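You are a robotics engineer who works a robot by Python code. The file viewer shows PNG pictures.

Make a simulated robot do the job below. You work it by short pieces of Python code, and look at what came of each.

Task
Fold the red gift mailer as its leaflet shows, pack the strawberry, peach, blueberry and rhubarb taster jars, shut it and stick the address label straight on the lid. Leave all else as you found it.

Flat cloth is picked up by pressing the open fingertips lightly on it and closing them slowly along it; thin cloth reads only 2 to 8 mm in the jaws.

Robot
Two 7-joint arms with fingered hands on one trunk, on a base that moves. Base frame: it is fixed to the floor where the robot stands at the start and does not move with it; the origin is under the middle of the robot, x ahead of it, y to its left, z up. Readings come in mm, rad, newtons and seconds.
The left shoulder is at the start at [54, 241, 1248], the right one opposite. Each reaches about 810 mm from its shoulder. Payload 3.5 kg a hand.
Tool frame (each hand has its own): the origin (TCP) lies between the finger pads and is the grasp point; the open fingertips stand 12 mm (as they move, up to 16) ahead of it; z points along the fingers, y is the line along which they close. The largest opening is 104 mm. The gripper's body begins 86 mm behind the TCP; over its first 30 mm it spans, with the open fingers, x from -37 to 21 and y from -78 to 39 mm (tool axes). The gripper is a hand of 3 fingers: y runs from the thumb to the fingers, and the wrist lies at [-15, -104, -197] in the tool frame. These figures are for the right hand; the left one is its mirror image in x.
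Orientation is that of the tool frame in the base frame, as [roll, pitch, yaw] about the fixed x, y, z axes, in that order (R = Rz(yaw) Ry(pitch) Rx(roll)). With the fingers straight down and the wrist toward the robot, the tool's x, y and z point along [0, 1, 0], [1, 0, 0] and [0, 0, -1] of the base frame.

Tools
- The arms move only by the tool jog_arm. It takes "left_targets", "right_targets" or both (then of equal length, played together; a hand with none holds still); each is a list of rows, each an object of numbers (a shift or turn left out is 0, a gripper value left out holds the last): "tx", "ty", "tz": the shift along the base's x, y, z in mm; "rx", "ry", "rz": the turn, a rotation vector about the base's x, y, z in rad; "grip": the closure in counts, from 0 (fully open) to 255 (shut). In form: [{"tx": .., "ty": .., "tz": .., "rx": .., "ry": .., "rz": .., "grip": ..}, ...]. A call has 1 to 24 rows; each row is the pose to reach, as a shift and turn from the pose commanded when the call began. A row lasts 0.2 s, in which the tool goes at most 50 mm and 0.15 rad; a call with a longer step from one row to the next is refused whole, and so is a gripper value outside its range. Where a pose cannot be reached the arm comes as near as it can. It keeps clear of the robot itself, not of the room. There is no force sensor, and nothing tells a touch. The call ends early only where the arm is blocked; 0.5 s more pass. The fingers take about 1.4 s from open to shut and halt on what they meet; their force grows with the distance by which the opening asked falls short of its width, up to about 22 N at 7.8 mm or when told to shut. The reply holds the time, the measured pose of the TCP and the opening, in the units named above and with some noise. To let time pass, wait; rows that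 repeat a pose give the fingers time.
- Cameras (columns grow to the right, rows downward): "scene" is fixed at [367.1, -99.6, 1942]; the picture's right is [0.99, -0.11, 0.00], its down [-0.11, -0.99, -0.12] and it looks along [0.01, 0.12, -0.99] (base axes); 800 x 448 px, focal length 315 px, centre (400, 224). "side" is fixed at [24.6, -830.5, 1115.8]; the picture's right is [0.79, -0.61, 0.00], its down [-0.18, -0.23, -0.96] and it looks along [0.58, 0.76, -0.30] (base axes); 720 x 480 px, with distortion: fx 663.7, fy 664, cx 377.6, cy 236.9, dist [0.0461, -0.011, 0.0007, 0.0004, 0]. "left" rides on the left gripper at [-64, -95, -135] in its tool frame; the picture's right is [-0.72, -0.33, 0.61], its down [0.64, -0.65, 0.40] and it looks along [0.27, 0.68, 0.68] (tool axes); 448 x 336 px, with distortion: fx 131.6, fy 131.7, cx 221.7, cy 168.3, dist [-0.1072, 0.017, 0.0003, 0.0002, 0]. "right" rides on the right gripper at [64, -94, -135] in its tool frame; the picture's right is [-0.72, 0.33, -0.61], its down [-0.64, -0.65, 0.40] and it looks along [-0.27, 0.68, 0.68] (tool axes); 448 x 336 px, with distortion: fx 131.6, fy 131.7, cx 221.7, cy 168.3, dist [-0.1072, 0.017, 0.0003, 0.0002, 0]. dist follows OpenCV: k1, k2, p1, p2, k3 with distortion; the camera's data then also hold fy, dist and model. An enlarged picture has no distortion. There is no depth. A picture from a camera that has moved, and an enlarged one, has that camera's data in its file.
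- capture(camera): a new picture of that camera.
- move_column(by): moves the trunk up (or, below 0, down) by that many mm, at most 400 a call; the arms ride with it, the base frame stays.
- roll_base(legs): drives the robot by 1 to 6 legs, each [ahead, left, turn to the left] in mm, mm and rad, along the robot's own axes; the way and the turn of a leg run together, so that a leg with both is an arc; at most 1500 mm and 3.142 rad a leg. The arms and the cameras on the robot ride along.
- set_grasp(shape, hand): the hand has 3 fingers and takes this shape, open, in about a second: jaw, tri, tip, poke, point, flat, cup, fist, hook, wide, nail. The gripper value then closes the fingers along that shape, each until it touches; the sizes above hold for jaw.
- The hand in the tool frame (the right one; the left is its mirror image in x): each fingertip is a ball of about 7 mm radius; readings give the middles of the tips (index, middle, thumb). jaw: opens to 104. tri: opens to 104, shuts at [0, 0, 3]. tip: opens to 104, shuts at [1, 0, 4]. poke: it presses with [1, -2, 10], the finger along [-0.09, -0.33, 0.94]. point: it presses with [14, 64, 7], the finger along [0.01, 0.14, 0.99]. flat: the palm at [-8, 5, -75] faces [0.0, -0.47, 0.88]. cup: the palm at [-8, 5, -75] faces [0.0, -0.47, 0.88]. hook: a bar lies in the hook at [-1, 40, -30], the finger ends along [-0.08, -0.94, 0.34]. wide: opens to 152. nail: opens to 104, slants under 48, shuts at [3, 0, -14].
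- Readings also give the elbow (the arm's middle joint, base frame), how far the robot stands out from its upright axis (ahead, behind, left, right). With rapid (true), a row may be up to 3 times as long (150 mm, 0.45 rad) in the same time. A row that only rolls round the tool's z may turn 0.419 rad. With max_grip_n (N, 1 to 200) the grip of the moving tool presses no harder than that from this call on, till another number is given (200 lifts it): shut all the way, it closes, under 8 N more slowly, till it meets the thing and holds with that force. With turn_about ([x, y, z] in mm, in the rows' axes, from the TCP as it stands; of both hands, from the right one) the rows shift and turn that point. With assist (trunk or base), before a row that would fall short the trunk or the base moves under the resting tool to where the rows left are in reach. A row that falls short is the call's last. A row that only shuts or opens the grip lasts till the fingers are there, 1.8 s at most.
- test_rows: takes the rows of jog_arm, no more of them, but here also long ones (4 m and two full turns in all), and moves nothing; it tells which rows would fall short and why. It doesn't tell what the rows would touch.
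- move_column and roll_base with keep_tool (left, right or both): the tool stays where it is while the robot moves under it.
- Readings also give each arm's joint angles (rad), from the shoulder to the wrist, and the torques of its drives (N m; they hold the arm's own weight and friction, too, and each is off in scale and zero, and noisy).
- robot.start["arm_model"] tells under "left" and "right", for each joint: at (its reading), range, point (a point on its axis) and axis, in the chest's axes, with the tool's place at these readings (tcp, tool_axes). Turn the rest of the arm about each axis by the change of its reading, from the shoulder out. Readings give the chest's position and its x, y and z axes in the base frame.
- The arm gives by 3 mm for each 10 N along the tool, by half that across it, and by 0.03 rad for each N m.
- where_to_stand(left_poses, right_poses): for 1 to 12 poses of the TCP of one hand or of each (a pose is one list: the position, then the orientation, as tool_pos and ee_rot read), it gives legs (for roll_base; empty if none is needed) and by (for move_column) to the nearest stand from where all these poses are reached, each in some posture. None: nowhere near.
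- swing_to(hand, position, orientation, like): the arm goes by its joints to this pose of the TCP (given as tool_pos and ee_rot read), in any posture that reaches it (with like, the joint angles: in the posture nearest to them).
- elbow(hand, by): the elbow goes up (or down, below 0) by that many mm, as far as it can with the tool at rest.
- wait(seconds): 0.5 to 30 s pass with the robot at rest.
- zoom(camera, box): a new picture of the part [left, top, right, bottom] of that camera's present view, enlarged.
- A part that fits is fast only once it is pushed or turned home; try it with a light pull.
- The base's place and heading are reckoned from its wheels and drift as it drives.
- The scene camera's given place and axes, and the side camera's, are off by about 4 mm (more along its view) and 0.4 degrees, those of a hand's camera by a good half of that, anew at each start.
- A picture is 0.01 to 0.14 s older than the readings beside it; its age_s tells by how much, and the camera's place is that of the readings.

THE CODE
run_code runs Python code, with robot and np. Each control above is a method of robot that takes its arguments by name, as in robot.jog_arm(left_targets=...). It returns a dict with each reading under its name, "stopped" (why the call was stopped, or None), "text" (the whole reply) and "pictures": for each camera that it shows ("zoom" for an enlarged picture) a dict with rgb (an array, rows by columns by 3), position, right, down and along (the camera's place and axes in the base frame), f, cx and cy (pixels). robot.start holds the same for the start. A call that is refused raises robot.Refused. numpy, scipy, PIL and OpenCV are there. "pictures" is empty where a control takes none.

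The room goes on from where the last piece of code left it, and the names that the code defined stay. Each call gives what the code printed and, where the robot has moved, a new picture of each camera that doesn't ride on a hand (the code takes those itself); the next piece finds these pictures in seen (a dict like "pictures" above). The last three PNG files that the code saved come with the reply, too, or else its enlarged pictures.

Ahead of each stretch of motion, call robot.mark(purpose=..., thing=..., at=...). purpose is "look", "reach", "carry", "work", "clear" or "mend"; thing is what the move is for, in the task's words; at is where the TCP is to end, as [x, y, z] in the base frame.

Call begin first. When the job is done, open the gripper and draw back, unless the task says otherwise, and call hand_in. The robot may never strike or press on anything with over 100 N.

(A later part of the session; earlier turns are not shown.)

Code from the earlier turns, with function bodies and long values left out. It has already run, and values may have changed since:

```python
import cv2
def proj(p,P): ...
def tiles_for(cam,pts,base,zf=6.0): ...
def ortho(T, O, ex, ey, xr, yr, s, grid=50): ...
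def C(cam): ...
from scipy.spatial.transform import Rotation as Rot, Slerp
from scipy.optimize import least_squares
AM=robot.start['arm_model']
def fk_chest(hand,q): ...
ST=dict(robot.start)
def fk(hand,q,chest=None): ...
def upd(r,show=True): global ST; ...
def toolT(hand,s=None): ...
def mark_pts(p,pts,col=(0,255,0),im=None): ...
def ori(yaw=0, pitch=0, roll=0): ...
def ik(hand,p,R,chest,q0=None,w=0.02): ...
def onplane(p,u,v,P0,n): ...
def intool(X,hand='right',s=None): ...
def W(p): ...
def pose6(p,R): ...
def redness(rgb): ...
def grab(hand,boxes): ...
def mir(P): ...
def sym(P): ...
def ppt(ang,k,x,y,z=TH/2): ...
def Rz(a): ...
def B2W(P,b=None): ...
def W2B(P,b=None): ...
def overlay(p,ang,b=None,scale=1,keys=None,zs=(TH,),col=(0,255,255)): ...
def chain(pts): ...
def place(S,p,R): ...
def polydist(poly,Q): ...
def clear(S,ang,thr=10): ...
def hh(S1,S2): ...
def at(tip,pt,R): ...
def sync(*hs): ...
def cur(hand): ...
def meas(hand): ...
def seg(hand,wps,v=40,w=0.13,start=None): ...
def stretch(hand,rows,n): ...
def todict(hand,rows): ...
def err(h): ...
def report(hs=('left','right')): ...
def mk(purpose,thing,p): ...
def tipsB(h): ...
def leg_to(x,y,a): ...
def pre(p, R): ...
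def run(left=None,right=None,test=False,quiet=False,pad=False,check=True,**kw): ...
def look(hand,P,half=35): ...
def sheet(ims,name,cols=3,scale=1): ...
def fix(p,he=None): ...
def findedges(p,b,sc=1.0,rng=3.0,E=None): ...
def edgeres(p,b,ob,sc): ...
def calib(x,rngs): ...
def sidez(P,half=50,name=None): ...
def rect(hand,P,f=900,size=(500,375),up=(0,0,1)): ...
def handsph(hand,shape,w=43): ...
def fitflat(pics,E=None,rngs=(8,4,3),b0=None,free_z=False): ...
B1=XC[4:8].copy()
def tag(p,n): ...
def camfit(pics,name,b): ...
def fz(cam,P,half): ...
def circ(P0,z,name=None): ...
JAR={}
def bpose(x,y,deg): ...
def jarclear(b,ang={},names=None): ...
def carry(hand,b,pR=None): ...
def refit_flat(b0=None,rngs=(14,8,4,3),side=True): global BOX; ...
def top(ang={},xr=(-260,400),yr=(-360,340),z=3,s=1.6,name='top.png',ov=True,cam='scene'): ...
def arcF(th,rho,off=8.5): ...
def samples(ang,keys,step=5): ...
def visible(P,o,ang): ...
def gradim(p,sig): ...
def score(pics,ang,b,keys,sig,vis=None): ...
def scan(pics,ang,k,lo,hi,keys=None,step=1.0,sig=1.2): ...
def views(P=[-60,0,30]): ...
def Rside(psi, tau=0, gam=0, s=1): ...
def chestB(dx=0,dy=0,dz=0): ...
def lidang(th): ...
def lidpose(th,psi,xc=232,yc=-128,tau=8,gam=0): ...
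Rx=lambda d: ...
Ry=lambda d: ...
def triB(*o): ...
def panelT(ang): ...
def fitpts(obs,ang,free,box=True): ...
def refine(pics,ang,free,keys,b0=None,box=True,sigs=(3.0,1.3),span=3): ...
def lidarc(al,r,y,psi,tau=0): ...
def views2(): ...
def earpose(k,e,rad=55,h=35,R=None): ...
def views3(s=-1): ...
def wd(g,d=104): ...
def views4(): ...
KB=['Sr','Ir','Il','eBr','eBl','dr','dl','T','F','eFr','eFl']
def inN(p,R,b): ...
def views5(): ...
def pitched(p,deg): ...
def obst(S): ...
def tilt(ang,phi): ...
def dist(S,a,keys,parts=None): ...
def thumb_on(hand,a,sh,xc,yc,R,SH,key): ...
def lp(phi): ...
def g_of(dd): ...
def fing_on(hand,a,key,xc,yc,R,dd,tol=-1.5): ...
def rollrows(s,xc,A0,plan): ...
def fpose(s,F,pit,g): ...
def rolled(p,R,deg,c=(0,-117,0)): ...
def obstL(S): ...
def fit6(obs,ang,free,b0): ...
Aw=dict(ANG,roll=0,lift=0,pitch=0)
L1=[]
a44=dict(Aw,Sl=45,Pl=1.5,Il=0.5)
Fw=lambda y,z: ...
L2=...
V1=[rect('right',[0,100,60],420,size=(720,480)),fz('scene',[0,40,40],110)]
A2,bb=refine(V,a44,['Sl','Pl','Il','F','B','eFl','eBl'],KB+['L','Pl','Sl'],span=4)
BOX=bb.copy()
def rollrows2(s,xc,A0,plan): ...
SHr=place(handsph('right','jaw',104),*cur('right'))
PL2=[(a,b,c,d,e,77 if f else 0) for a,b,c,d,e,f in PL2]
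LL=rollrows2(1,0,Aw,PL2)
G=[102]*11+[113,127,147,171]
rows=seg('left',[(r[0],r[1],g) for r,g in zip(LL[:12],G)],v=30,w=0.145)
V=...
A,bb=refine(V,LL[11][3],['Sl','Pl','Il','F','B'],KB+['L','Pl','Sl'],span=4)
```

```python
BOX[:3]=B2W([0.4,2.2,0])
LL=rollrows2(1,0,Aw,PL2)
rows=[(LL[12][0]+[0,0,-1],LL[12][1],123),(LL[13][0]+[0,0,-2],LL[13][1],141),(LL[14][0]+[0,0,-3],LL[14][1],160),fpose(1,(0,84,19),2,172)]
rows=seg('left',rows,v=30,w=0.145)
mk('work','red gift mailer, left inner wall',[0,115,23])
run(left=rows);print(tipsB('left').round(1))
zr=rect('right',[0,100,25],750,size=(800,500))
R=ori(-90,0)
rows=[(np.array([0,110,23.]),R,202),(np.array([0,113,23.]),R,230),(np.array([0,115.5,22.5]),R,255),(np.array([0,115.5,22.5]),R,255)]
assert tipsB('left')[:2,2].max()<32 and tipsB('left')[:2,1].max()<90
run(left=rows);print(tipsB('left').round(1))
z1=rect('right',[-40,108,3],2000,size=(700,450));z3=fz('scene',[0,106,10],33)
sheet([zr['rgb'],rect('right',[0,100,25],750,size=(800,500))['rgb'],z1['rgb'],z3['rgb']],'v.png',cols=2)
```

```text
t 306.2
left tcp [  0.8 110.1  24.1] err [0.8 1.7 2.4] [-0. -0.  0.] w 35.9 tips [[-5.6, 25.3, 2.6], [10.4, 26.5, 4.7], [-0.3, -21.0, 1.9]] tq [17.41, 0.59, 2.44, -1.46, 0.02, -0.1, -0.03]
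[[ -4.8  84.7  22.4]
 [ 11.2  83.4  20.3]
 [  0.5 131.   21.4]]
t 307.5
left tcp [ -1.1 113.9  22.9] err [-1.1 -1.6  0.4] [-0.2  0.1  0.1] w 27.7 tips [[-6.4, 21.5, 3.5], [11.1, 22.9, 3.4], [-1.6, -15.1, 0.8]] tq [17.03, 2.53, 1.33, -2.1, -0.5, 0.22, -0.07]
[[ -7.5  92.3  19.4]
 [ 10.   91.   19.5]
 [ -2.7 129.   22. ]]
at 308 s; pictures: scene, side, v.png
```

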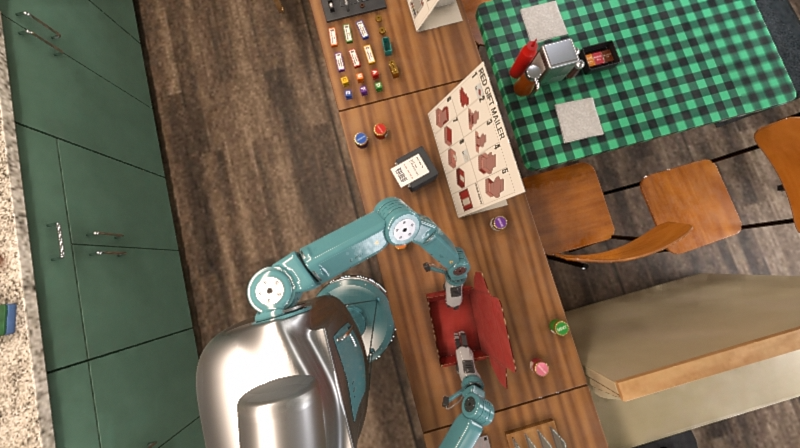

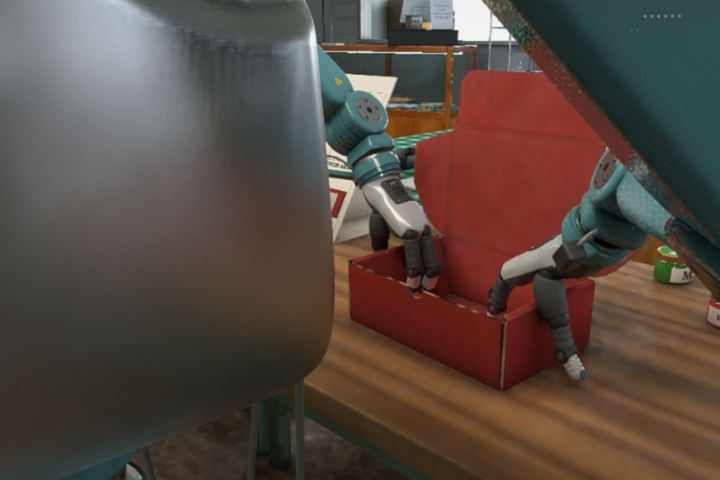

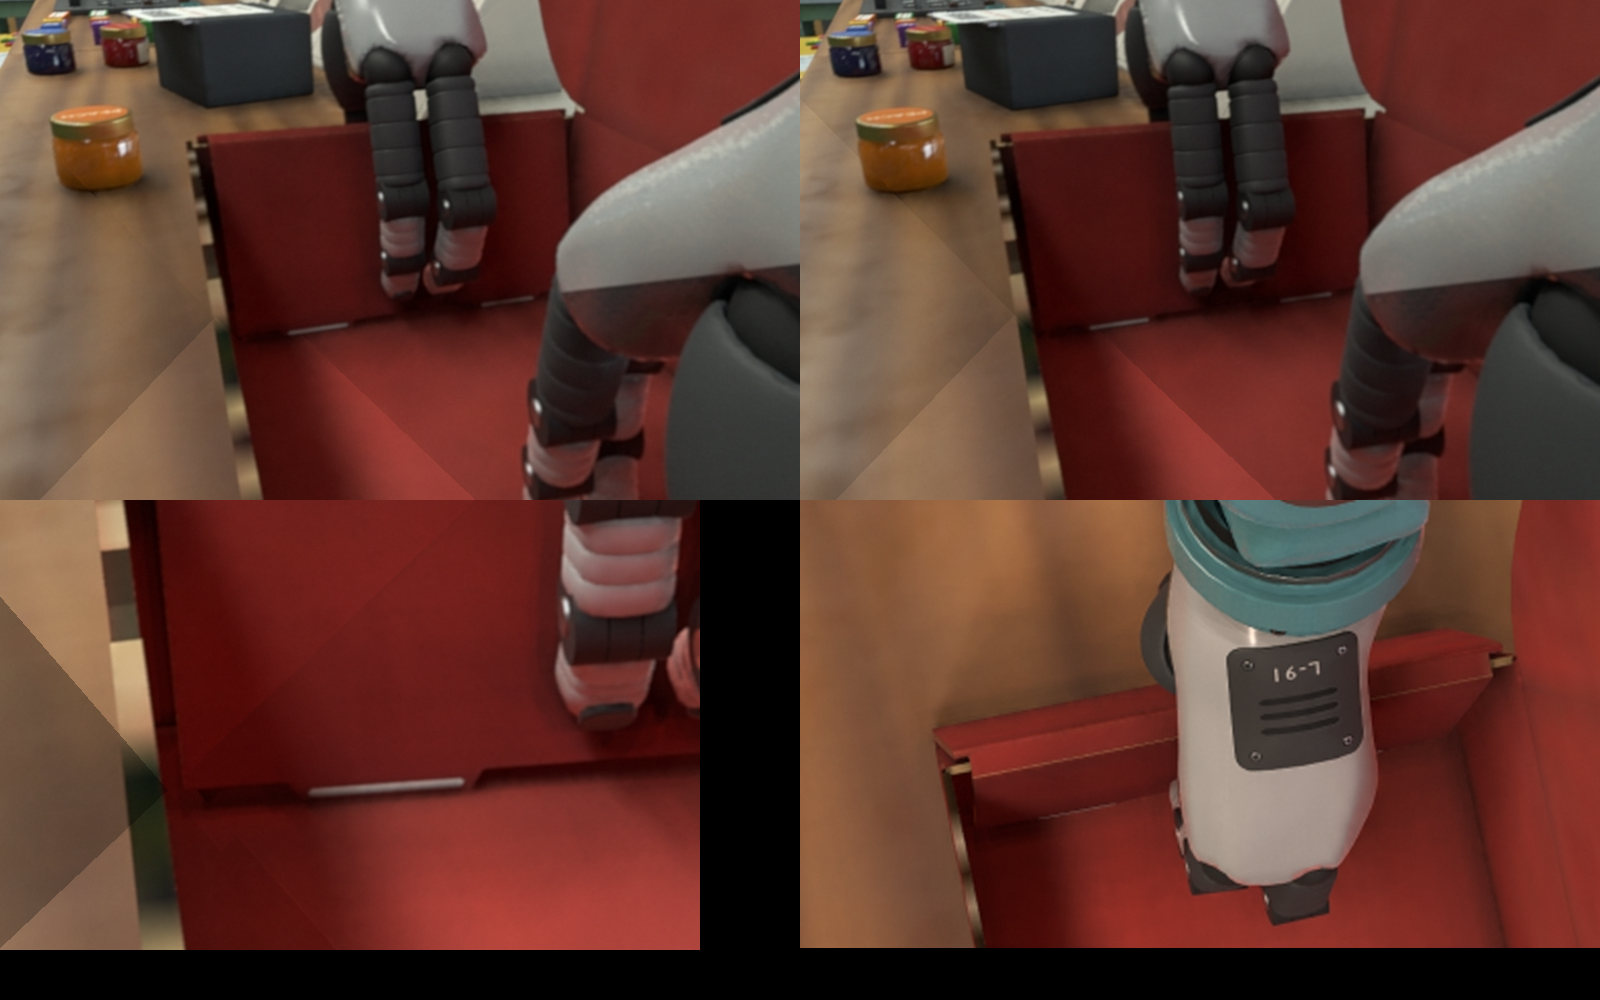

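```python
R=ori(-90,0)
rows=[(np.array([0,117,22.5]),R,255),(np.array([0,118.5,22.5]),R,255)]
mk('work','red gift mailer, left inner wall',rows[-1][0])
run(left=rows,max_grip_n=200);print(tipsB('left').round(1))
z1=rect('right',[-40,108,3],2000,size=(700,450));z3=fz('scene',[0,106,10],33)
sheet([rect('right',[0,100,25],750,size=(800,500))['rgb'],z1['rgb'],z3['rgb']],'v.png',cols=2)
```

```text
t 308.5
left tcp [ -0.9 117.7  23.9] err [-0.9 -0.8  1.4] [-0.2  0.2  0.1] w 23.4 tips [[-4.9, 18.4, 4.3], [11.5, 19.4, 3.3], [0.5, -10.2, 0.5]] tq [18.86, 1.6, 1.96, -1.35, -0.26, 0.03, -0.03]
[[ -5.8  99.2  19.6]
 [ 10.6  98.3  20.6]
 [ -0.4 127.9  23.3]]
at 310 s; pictures: scene, side, v.png
```

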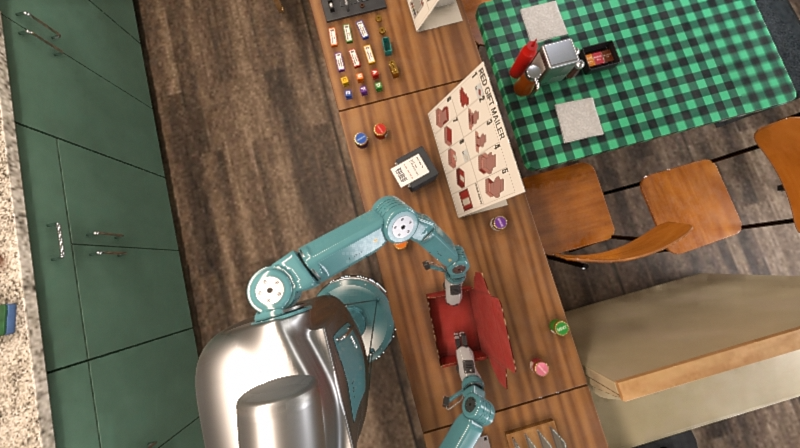

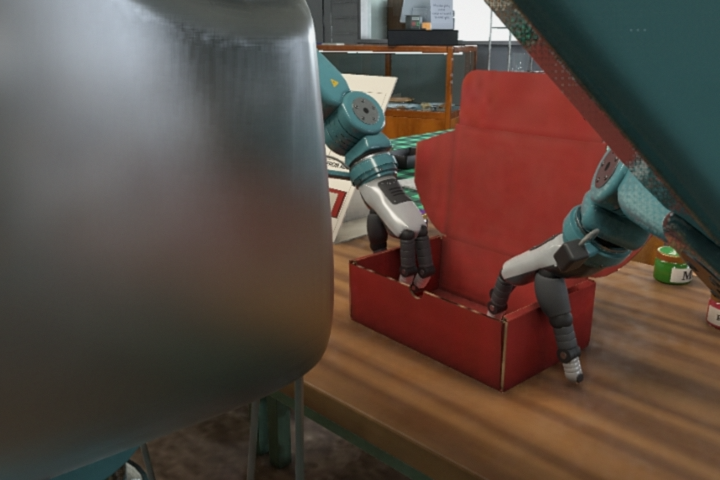

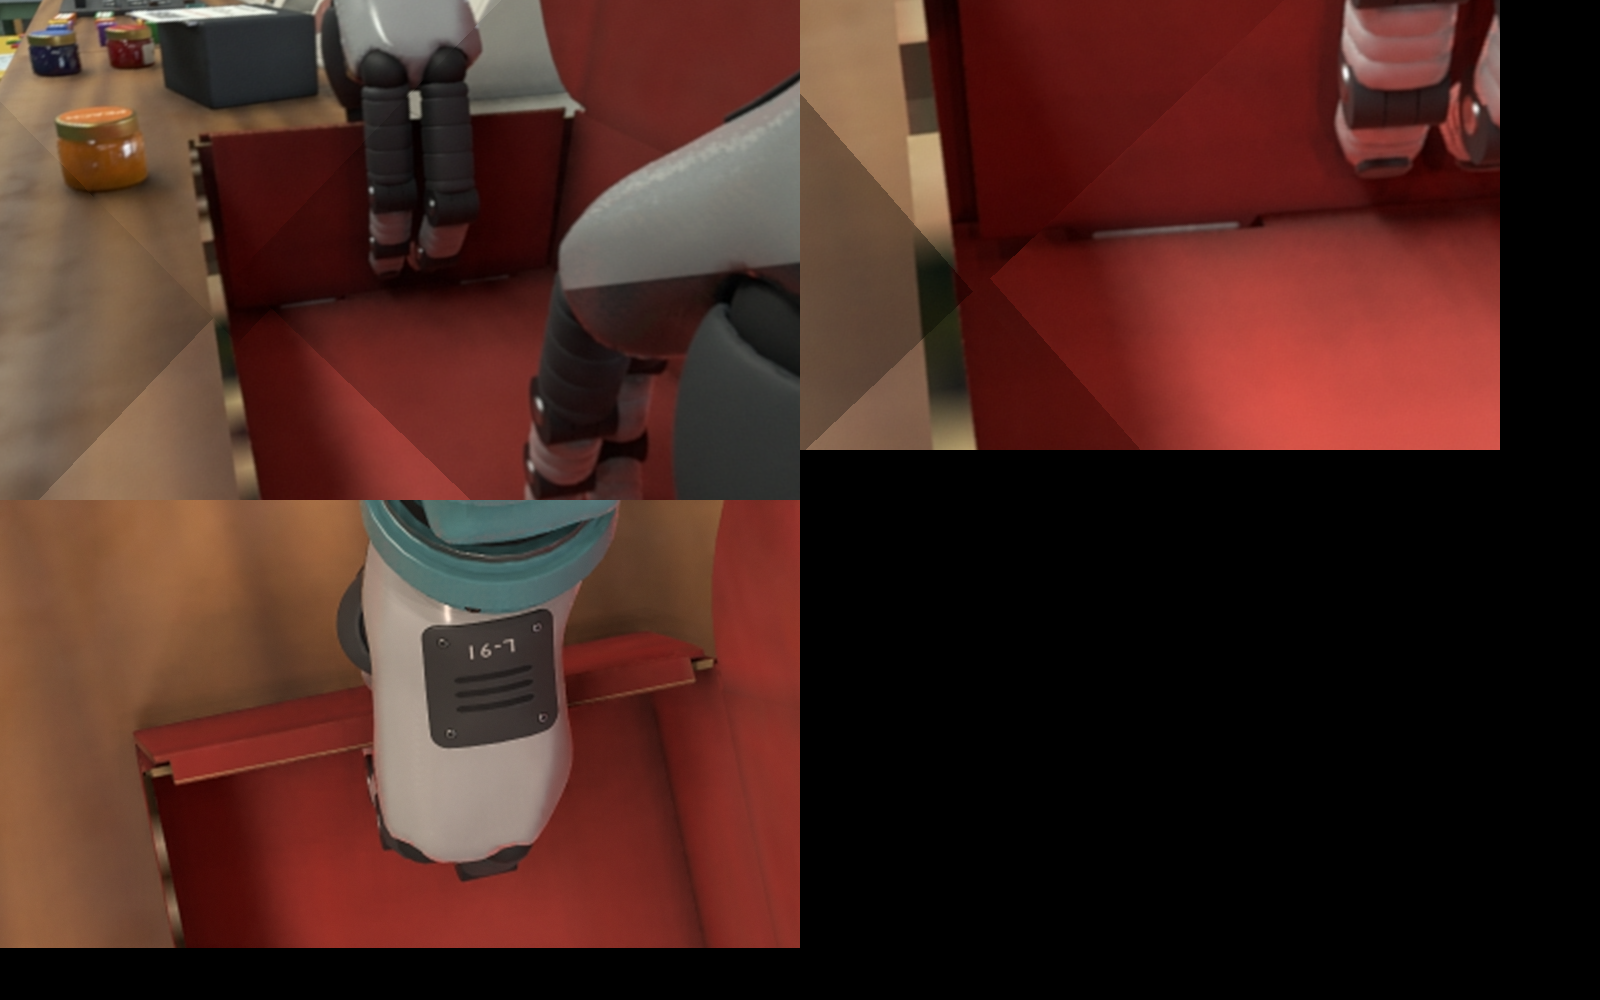

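```python
rows=[(np.array([0,122.5,22.5]),R,255)]
mk('work','red gift mailer, left inner wall',rows[-1][0])
run(left=rows);print(tipsB('left').round(1),tipsB('right').round(1))
z1=rect('right',[-40,110,3],2600,size=(700,450));z2=rect('right',[40,110,3],2600,size=(700,450));z3=fz('scene',[0,106,10],33)
V=[rect('right',[0,90,50],520,size=(720,480)),fz('scene',[0,0,40],90),rect('left',[0,60,50],380,size=(720,480)),fz('side',[0,20,60],170)]
A,bb=refine(V,dict(Aw,Sl=90,Pl=90,Il=90),['Sl','F','B'],KB+['L','Pl','Sl','Pr'],span=4)
sheet([z1['rgb'],z2['rgb'],z3['rgb'],overlay(V[3],A,bb)],'v.png',cols=2)
```

```text
t 310.6
left tcp [ -0.1 120.9  24.2] err [-0.1 -1.6  1.7] [-0.1  0.2  0.1] w 11.4 tips [[-5.7, 12.1, 4.0], [11.2, 13.2, 2.7], [-0.1, -5.8, 0.9]] tq [18.26, 1.16, 2.65, -2.1, 0.01, 0.07, -0.03]
[[ -5.8 108.8  20.2]
 [ 11.1 107.7  21.4]
 [ -0.2 126.7  23.3]] [[  -0.3  -36.2   10.5]
 [  16.5  -37.8   10.4]
 [ -14.5 -151.7   13.6]]
{'Sl': 90.3, 'F': 89.0, 'B': 85.9} move [-1.5  1.7  0. ] 0.3 score 929
at 311 s; pictures: scene, side, v.png
```

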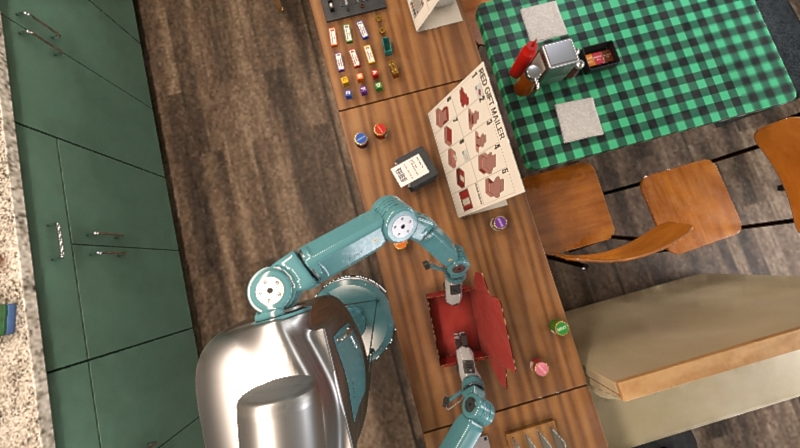

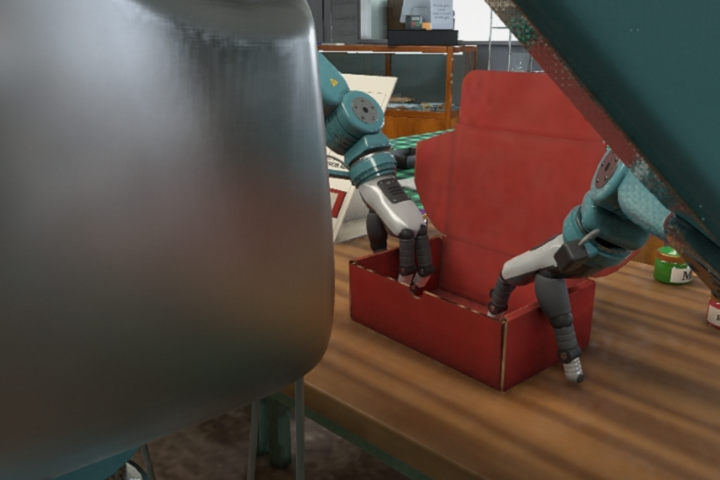

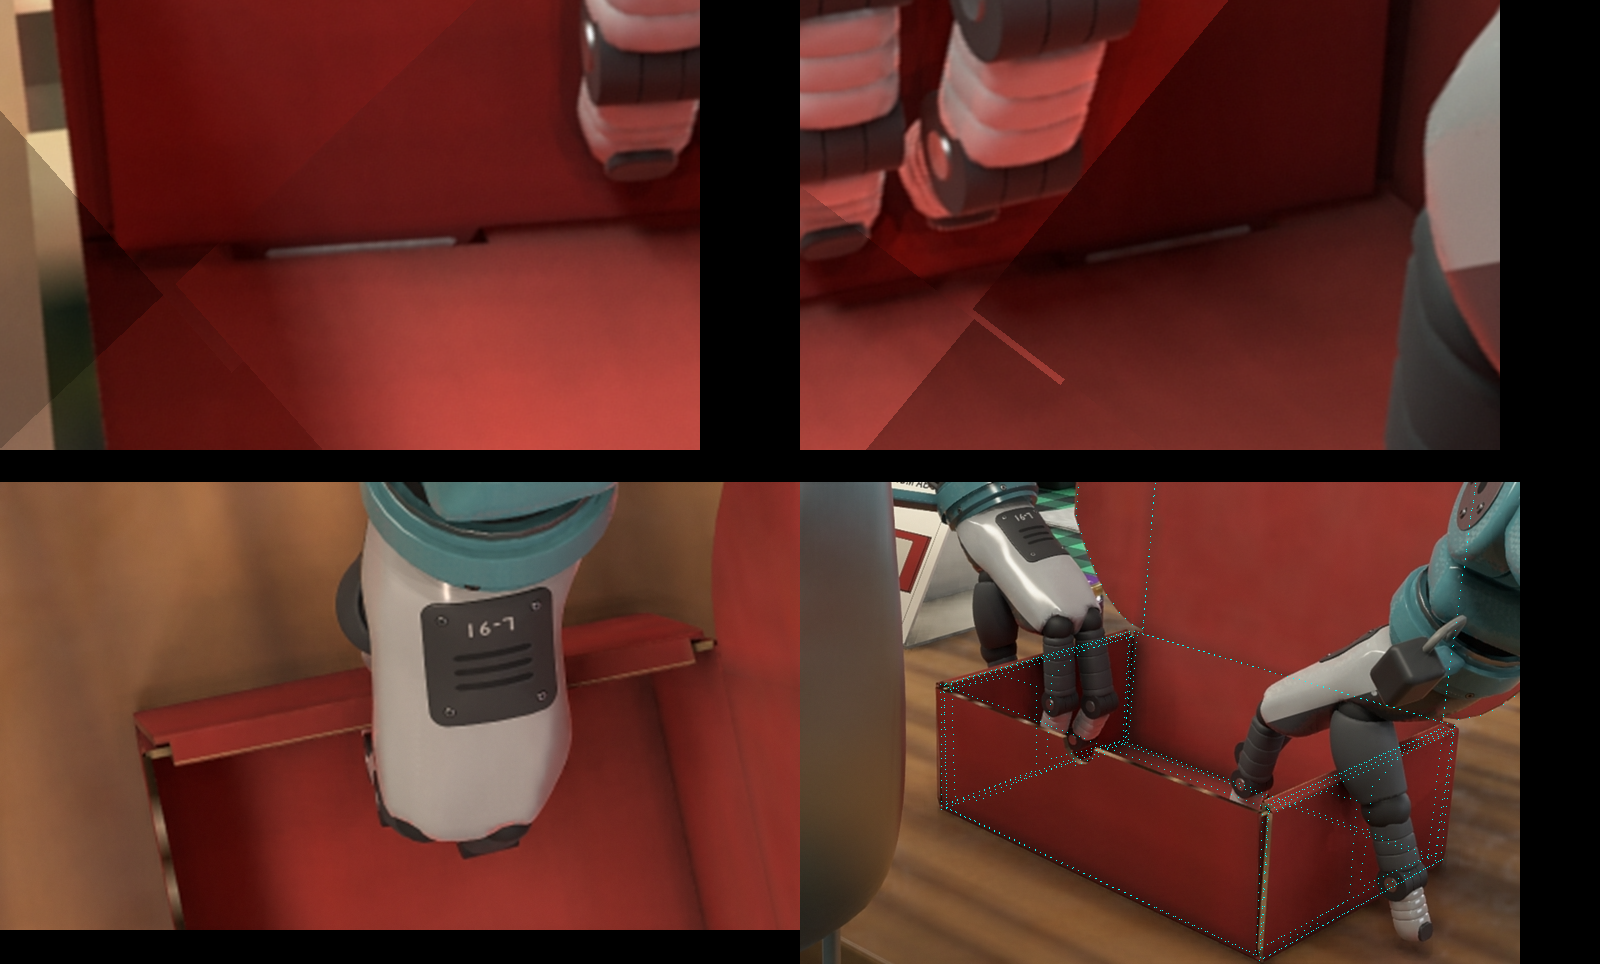

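```python
from scipy.interpolate import PchipInterpolator
BOX=bb.copy();ANG=dict(A);ANG.update(Sl=90,Pl=90,Il=90,Sr=90,Pr=90,Ir=90,eFl=90,eBl=90,eFr=90,eBr=90)
print('in B1',W2B(BOX[:3],B1).round(1),np.degrees(BOX[3]-B1[3]).round(1))
def spline(wps,v=42,w=0.135,ease=(1,1)):
    """wps: (p,(yaw,pitch,roll),grip); first is the start. rows (p,R,grip)"""
    X=np.array([np.r_[p,(list(e)+[0,0])[:3]] for p,e,g in wps],float)
    cost=lambda a,b:max(np.linalg.norm(b[:3]-a[:3])/v,Rot.from_matrix(ori(*b[3:])@ori(*a[3:]).T).magnitude()/w,1e-6)
    s=np.r_[0,np.cumsum([max(np.linalg.norm(b[:3]-a[:3])/v,np.radians(np.linalg.norm(b[3:]-a[3:]))/w,0.05) for a,b in zip(X[:-1],X[1:])])]
    f=PchipInterpolator(s,X);ss=np.linspace(0,s[-1],400);Y=f(ss);c=np.r_[0,np.cumsum([cost(a,b) for a,b in zip(Y[:-1],Y[1:])])]
    n=int(np.ceil(c[-1]+0.5*ease[0]+0.7*ease[1]));wt=np.ones(n)
    if ease[0] and n>2: wt[0]=0.5
    if ease[1] and n>3: wt[-1]=0.4;wt[-2]=0.85
    out=[]
    for t in np.cumsum(wt)/wt.sum()*c[-1]:
        si=np.interp(t,c,ss);y=f(si);k=min(len(wps)-1,int(np.searchsorted(s,si-1e-6)));out.append((y[:3],ori(*y[3:]),wps[k][2]))
    return out
def eul(R):
    z=R[:,2];y=R[:,1];f=lambda e:Rot.from_matrix(ori(*e)@R.T).as_rotvec()
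    return least_squares(f,[np.degrees(np.arctan2(y[1]+z[1],y[0]+z[0])),0,0]).x
def circ(c,r,z,n=24): t=np.linspace(0,2*np.pi,n,endpoint=False);return np.c_[c[0]+r*np.cos(t),c[1]+r*np.sin(t),np.full(n,z)]
def jarov(p,c):
    im=p['rgb'].copy()
    for P in(circ(c,23.5,43.5),circ(c,25,12)):
        for u,v in proj(p,B2W(P)): cv2.circle(im,(int(round(u)),int(round(v))),1,(0,255,255),-1)
    return im
JB={k:W2B(v) for k,v in JAR.items()};print({k:v.round(1) for k,v in JB.items()})
ims=[jarov(fz('scene',JB[k],33),JB[k]) for k in('strawberry','rhubarb')]+[jarov(rect('right',JB[k]*[1,1,0.5],f,size=(800,448)),JB[k]) for k,f in(('peach',2200),('strawberry',3500))]
sheet(ims,'v.png',cols=2)
```

```text
in B1 [-17.  -73.6   0. ] -5.0
{'peach': array([-131.1,  315. ,   40.1]), 'grape': array([232.4, 316. ,  40.1]), 'mint': array([354.8, -80.7,  40.1]), 'rhubarb': array([ 254.7, -197. ,   40.1]), 'strawberry': array([-124.4,  741.6,   40.1]), 'blueberry': array([-200.8,  720.5,   40.1])}
at 311 s; pictures: v.png
```

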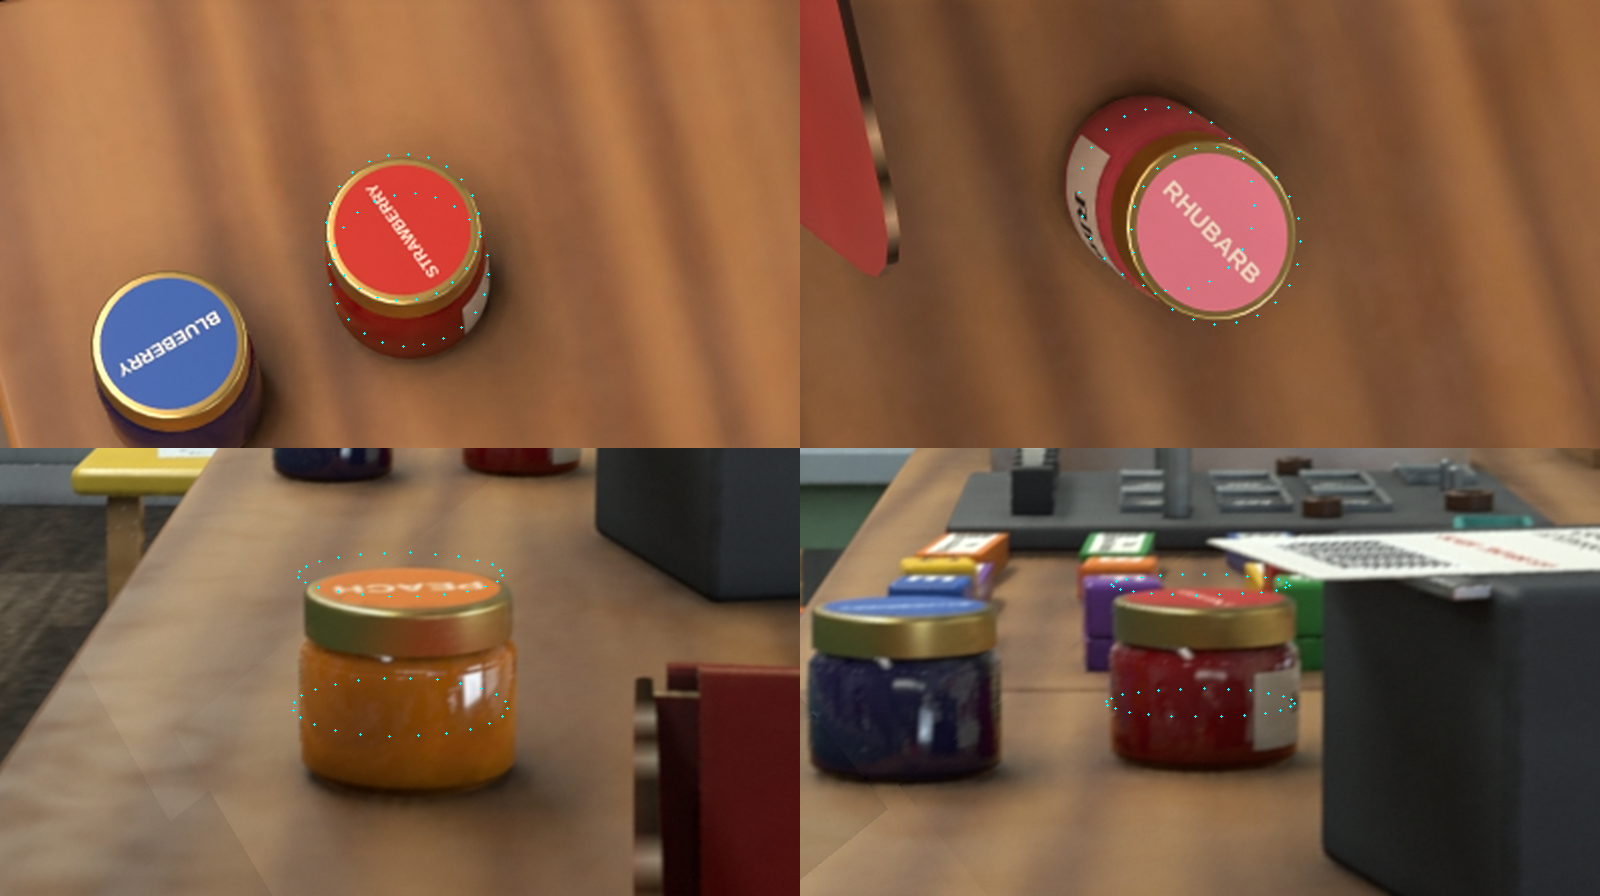

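```python
bOld=BOX.copy();bN=bpose(-20,-40,0)
pnL=meas('left')[0]+[0,0,-1.5]
BOX=bN.copy();JB={k:W2B(v) for k,v in JAR.items()};print({k:v.round(1) for k,v in JB.items()})
def jp(k,z): return np.r_[JB[k][:2],z]
SLOT={'strawberry':(35,44),'peach':(35,-44),'blueberry':(-19,44),'rhubarb':(-19,-44)}
for h,ps in [('left',[(jp('strawberry',100),ori(60,0)),(jp('strawberry',22),ori(60,0)),(jp('strawberry',130),ori(50,0)),((-60,300,140),ori(-30,0)),((35,44,130),ori(-90,0)),((35,44,25),ori(-90,0)),((35,-44,130),ori(-90,0)),((35,-44,25),ori(-90,0)),(jp('peach',22),ori(-60,0)),(jp('blueberry',100),ori(20,0)),(jp('blueberry',22),ori(20,0))]),
             ('right',[((40,-280,130),ori(40,5)),(jp('rhubarb',80),ori(10,10)),(jp('rhubarb',24),ori(10,10)),((40,-280,130),ori(40,10)),((-19,-44,130),ori(90,10)),((-19,-44,27),ori(90,10))])]:
    print(h,robot.test_rows(**{h+'_targets':todict(h,[(np.array(p,float),R,None) for p,R in ps])})['text'][:900])
print(cur('left')[0],cur('right')[0],eul(cur('right')[1]))
```

```text
{'peach': array([-100.2,  291.6,   40.1]), 'grape': array([262. , 261. ,  40.1]), 'mint': array([ 349.4, -144.9,   40.1]), 'rhubarb': array([ 239.6, -252.1,   40.1]), 'strawberry': array([-56.4, 716. ,  40.1]), 'blueberry': array([-134.4,  701.6,   40.1])}
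left left hand would fall short: row 1, 2, 3 (row 1: joint 5, 7 at its end (1 is at the shoulder); short by 94.0 mm and 0.401 rad; another posture of the arm reaches the last pose; with assist the robot looks for a place from which the rows are in reach)
left fingertips at the last pose, as now bent (base frame): [[286.0, 380.0, 800.0], [278.0, 396.0, 801.0], [267.0, 377.0, 803.0]]
right every row is in reach
right fingertips at the last pose, as now bent (base frame): [[500.0, -279.0, 817.0], [516.0, -276.0, 816.0], [526.0, -391.0, 797.0]]
[15.52476602 86.54138512 22.5       ] [  -8.90209284 -130.84186572    6.88965708] [74.73306677 -2.50000012 -0.00000002]
at 311 s; pictures: scene, side
```

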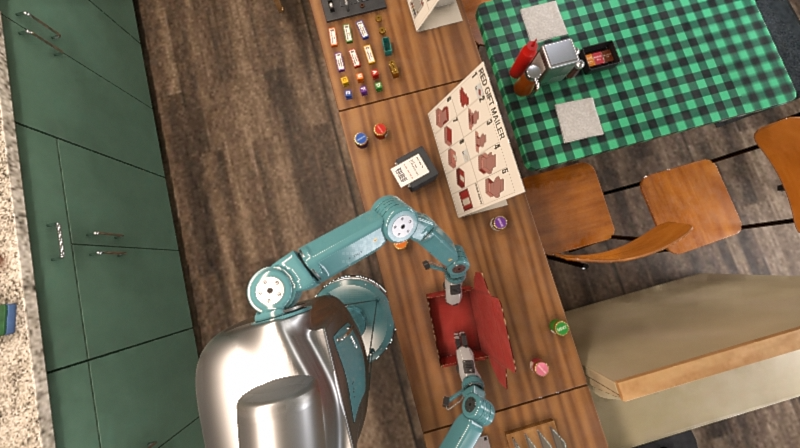

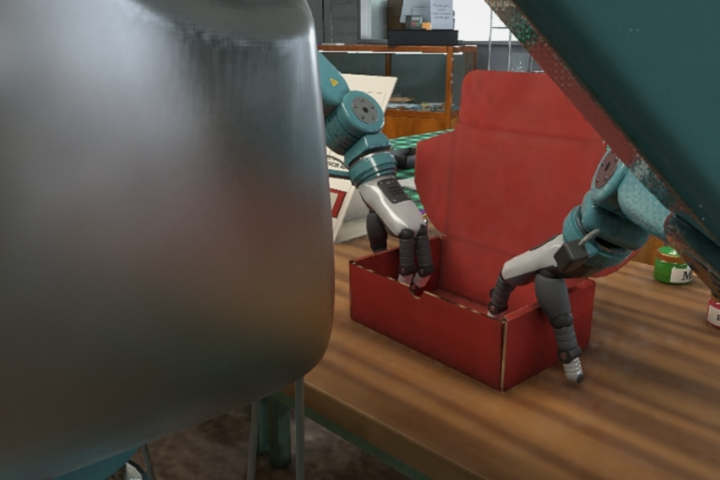

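```python
print([k for k in ST if 'joint' in k]);qL=np.array(ST['left_joint angles']) if 'left_joint angles' in ST else None
print(qL,np.array(AM['left']['range']).round(2).tolist());print(ST.get('right_joint angles'))
def tst(h,ps):
    t=robot.test_rows(**{h+'_targets':todict(h,[(np.array(p,float),R,None) for p,R in ps])})['text'];return t.split('fingertips')[0][:260].replace('\n',' ')
for hd in(0,15,30,45,60):
    for pit in(0,12):
        ps=[((0,125,120),ori(-90,0)),((-50,300,140),ori(-50,pit/2)),((-60,500,140),ori(hd/2-15,pit)),(jp('strawberry',100),ori(hd,pit)),(jp('strawberry',22),ori(hd,pit))]
        print(hd,pit,tst('left',ps))
```

```text
['left_joint angles', 'left_joint torques', 'right_joint angles', 'right_joint torques', "right joints allow a turn about the tool's z of", "left joints allow a turn about the tool's z of"]
[ 1.546  0.367 -2.306  1.276 -0.429  0.515  1.553] [[-1.15, 2.97], [-0.4, 2.57], [-2.57, 2.57], [0.03, 2.51], [-2.86, 2.86], [-2.01, 2.01], [-3.0, 3.0]]
[0.628, 0.593, -0.89, 1.566, 1.18, -1.016, -0.742]
0 0 left hand would fall short: row 5 (row 5: the arm is stretched; short by 30.0 mm and 0.0 rad; the last pose is in reach with the trunk moved by -150.0 mm; with assist the robot looks for a place from which the rows are in reach) left 
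0 12 left hand would fall short: row 5 (row 5: the arm is stretched; short by 20.0 mm and 0.0 rad; the last pose is in reach with the trunk moved by -150.0 mm; with assist the robot looks for a place from which the rows are in reach) left 
15 0 every row is in reach left 
15 12 every row is in reach left 
30 0 every row is in reach left 
30 12 every row is in reach left 
45 0 every row is in reach left 
45 12 every row is in reach left 
60 0 left hand would fall short: row 4, 5 (row 4: joint 5, 7 at its end (1 is at the shoulder); short by 120.0 mm and 0.436 rad; another posture of the arm reaches the last pose; with assist the robot looks for a place from which the rows are in reach) left 
60 12 left hand would fall short: row 4, 5 (row 4: joint 5, 7 at its end (1 is at the shoulder); short by 104.0 mm and 0.384 rad; another posture of the arm reaches the last pose; with assist the robot looks for a place from which the rows are in reach) left
at 311 s; pictures: scene, side
```

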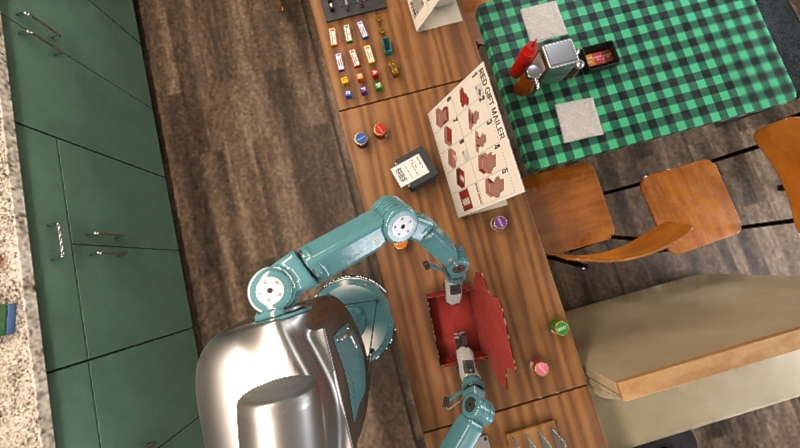

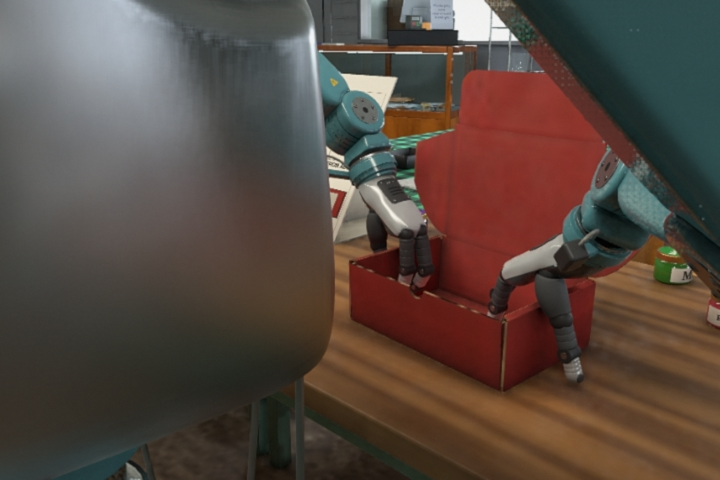

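```python
def sweep(hand,rows,ang,w,thr=10,skip=()):
    worst={}
    for p,R,g in rows:
        S=place(handsph(hand,'jaw',w),p,R)
        for a,b,d in clear(S,ang,thr):
            if b not in skip: worst[(a,b)]=min(d,worst.get((a,b),99))
        d,a,b=obstL(S)
        if d<thr+10: worst[(a,b)]=min(d,worst.get((a,b),99))
    return worst
pR,RRr=cur('right');eR=eul(RRr);pL,Rl=cur('left')
Rr=spline([(pR,eR,None),(pR+[0,-1,50],eR,None),(pR+[0,-14,105],(72,0),None),((10,-235,125),(52,4),60),((110,-300,115),(28,8),60),((215,-268,92),(13,10),60),(jp('rhubarb',78),(10,10),60)])
Ls=[(pL,Rl,None)]+seg('left',[(pnL,ori(-90,0))],v=11,w=0.03)
Lo=[(pnL,ori(-90,0),150)]*3
Lg=spline([(pnL,(-90,0),150),(pnL+[0,0,50],(-90,0),150),(pnL+[-4,12,100],(-86,0),60),((-45,300,145),(-48,0),60),((-62,520,140),(3,0),60),((-58,680,110),(35,0),60),(jp('strawberry',80),(40,0),60)],v=46,w=0.14)
print(len(Rr),len(Ls),len(Lg),sweep('right',Rr[2:],ANG,80),sweep('left',Lg[2:],ANG,80))
mk('carry','red gift mailer',pnL)
n1=len(Ls)+len(Lo)
run(left=Ls+Lo,right=Rr[:n1],pad=True)
print(ST['left_gripper_width'])
assert ST['left_gripper_width']>30
mk('reach','strawberry taster jar',jp('strawberry',22))
run(left=Lg,right=Rr[n1:],pad=True)
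V=[jarov(rect('left',jp('strawberry',25),700,size=(720,480)),JB['strawberry']),jarov(rect('right',jp('rhubarb',25),700,size=(720,480)),JB['rhubarb'])]
W=[fz('scene',[0,0,40],90),fz('side',[0,0,60],170)]
A,bb=refine(W,ANG,['F','B','L'],KB+['L','Pl','Sl','Pr'],span=4)
sheet(V+[overlay(p,A,bb) for p in W],'v.png',cols=2)
```

```text
14 5 20 {} {}
t 312.7
left tcp [  0.9 119.5  23.9] err [-1.   0.3  1.2] [-0.  0. -0.] w 38.3 tips [[-6.5, 27.2, 3.7], [11.9, 27.9, 3.8], [0.0, -26.3, 1.9]] tq [16.63, -0.38, 3.23, -0.67, 0.37, 0.04, -0.03]
right tcp [  53.7 -282.4  124.5] err [-1.6 -1.6  3.1] [0.1 0.2 0. ] w 80.5 tips [[6.2, 47.2, 4.4], [-10.6, 47.4, 4.4], [0.6, -48.1, 2.7]] tq [8.41, 7.35, 5.34, 2.93, 0.19, 0.66, 0.14]
38.3
t 319.5
left tcp [-57.2 715.4  80.3] err [-0.8 -0.5  0.3] [-0.   0.3 -0.1] w 77.8 tips [[-6.5, 46.5, 3.8], [12.1, 47.0, 4.2], [0.3, -48.4, 2.4]] tq [7.37, 9.06, 1.56, 5.97, 0.08, -0.65, 0.03]
right tcp [ 238.1 -250.8   79.6] err [-1.6  1.3  1.6] [-0.2  0.1  0.3] w 80.5 tips [[6.2, 47.2, 4.4], [-10.6, 47.4, 4.4], [0.6, -48.1, 2.7]] tq [14.28, 2.11, 3.03, 3.94, 0.14, 0.66, 0.04]
{'F': 88.2, 'B': 87.0, 'L': -1.4} move [-3.5  3.5  0. ] -2.1 score 610
at 320 s; pictures: scene, side, v.png
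```

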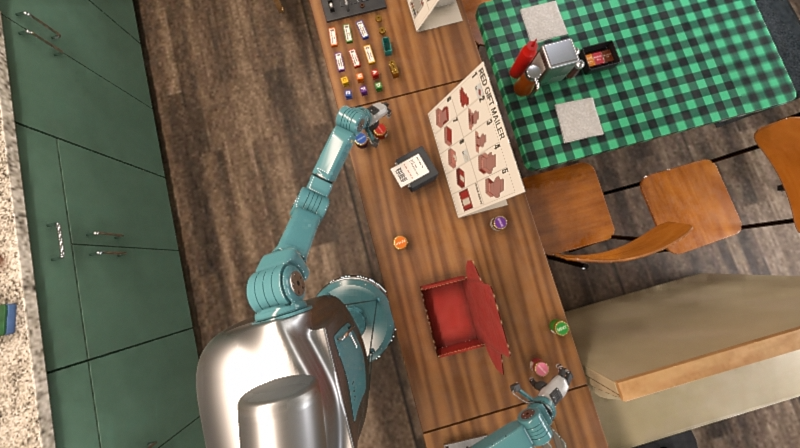

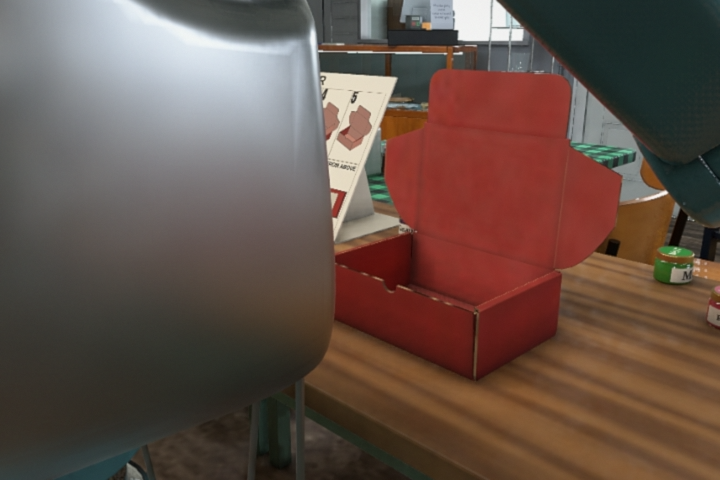

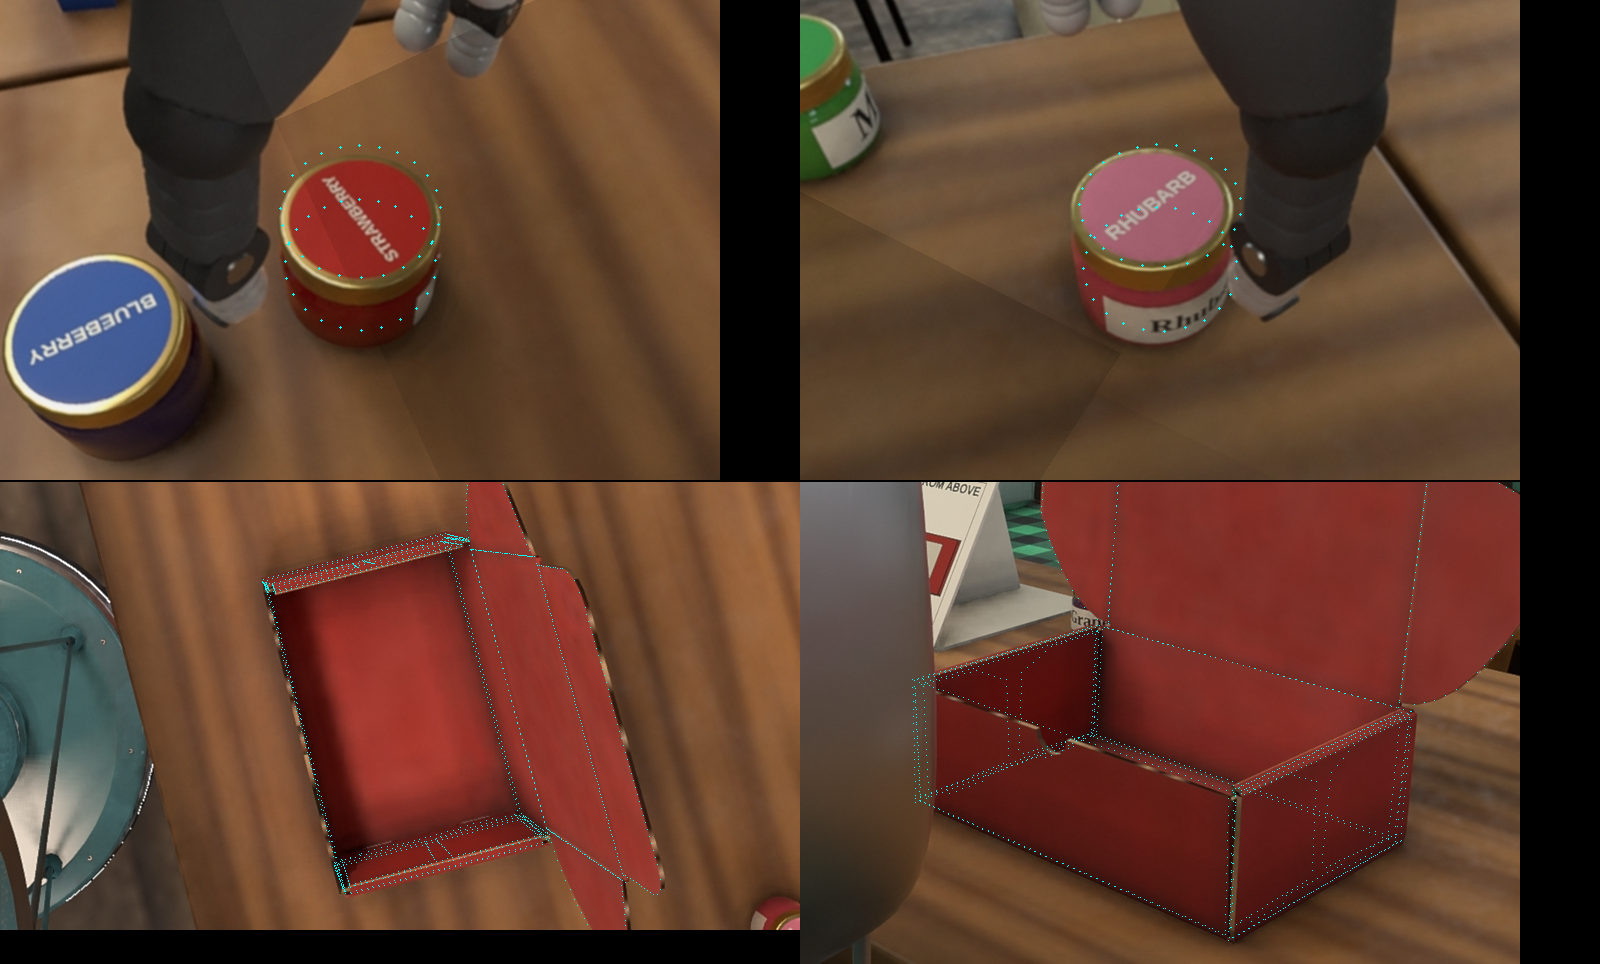

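```python
BOX=bb.copy();ANG.update(F=88.2,B=86.5,L=-0.8);JB={k:W2B(v) for k,v in JAR.items()}
pL,Rl=cur('left');pR,RRr=cur('right')
gL=np.r_[pL[:2],20.];gR=np.r_[pR[:2]+[0,1],22.5]
def down(p0,p1,R,g=None): return [(p0+(p1-p0)*f,R,g) for f in(0.35,0.75,0.93,1)]
mk('reach','strawberry and rhubarb taster jars',gL)
run(left=down(pL,gL,Rl),right=down(pR,gR,RRr),quiet=True)
run(left=[(gL,Rl,255)],right=[(gR,RRr,255)],max_grip_n=16)
V=[rect('left',jp('strawberry',25),600,size=(720,480)),rect('right',jp('rhubarb',25),600,size=(720,480))]
sheet([p['rgb'] for p in V],'v.png',cols=2)
```

```text
t 323.0
left tcp [-78.5 709.5  20.4] err [ 0.1 -0.6  0.4] [ 0.1  0.2 -0.2] w 42.0 tips [[-6.1, 27.9, 3.9], [12.0, 28.6, 3.8], [-0.1, -28.9, 2.8]] tq [8.33, 8.93, 1.2, 5.56, 0.24, -0.43, -0.02]
right tcp [ 250.  -243.8   24.4] err [-2.2  1.8  1.9] [-0.2  0.   0.3] w 44.2 tips [[6.5, 28.6, 4.3], [-11.5, 28.7, 3.0], [0.3, -30.0, 3.0]] tq [14.29, 1.53, 2.29, 4.03, 0.25, 0.81, 0.06]
at 323 s; pictures: scene, side, v.png
```

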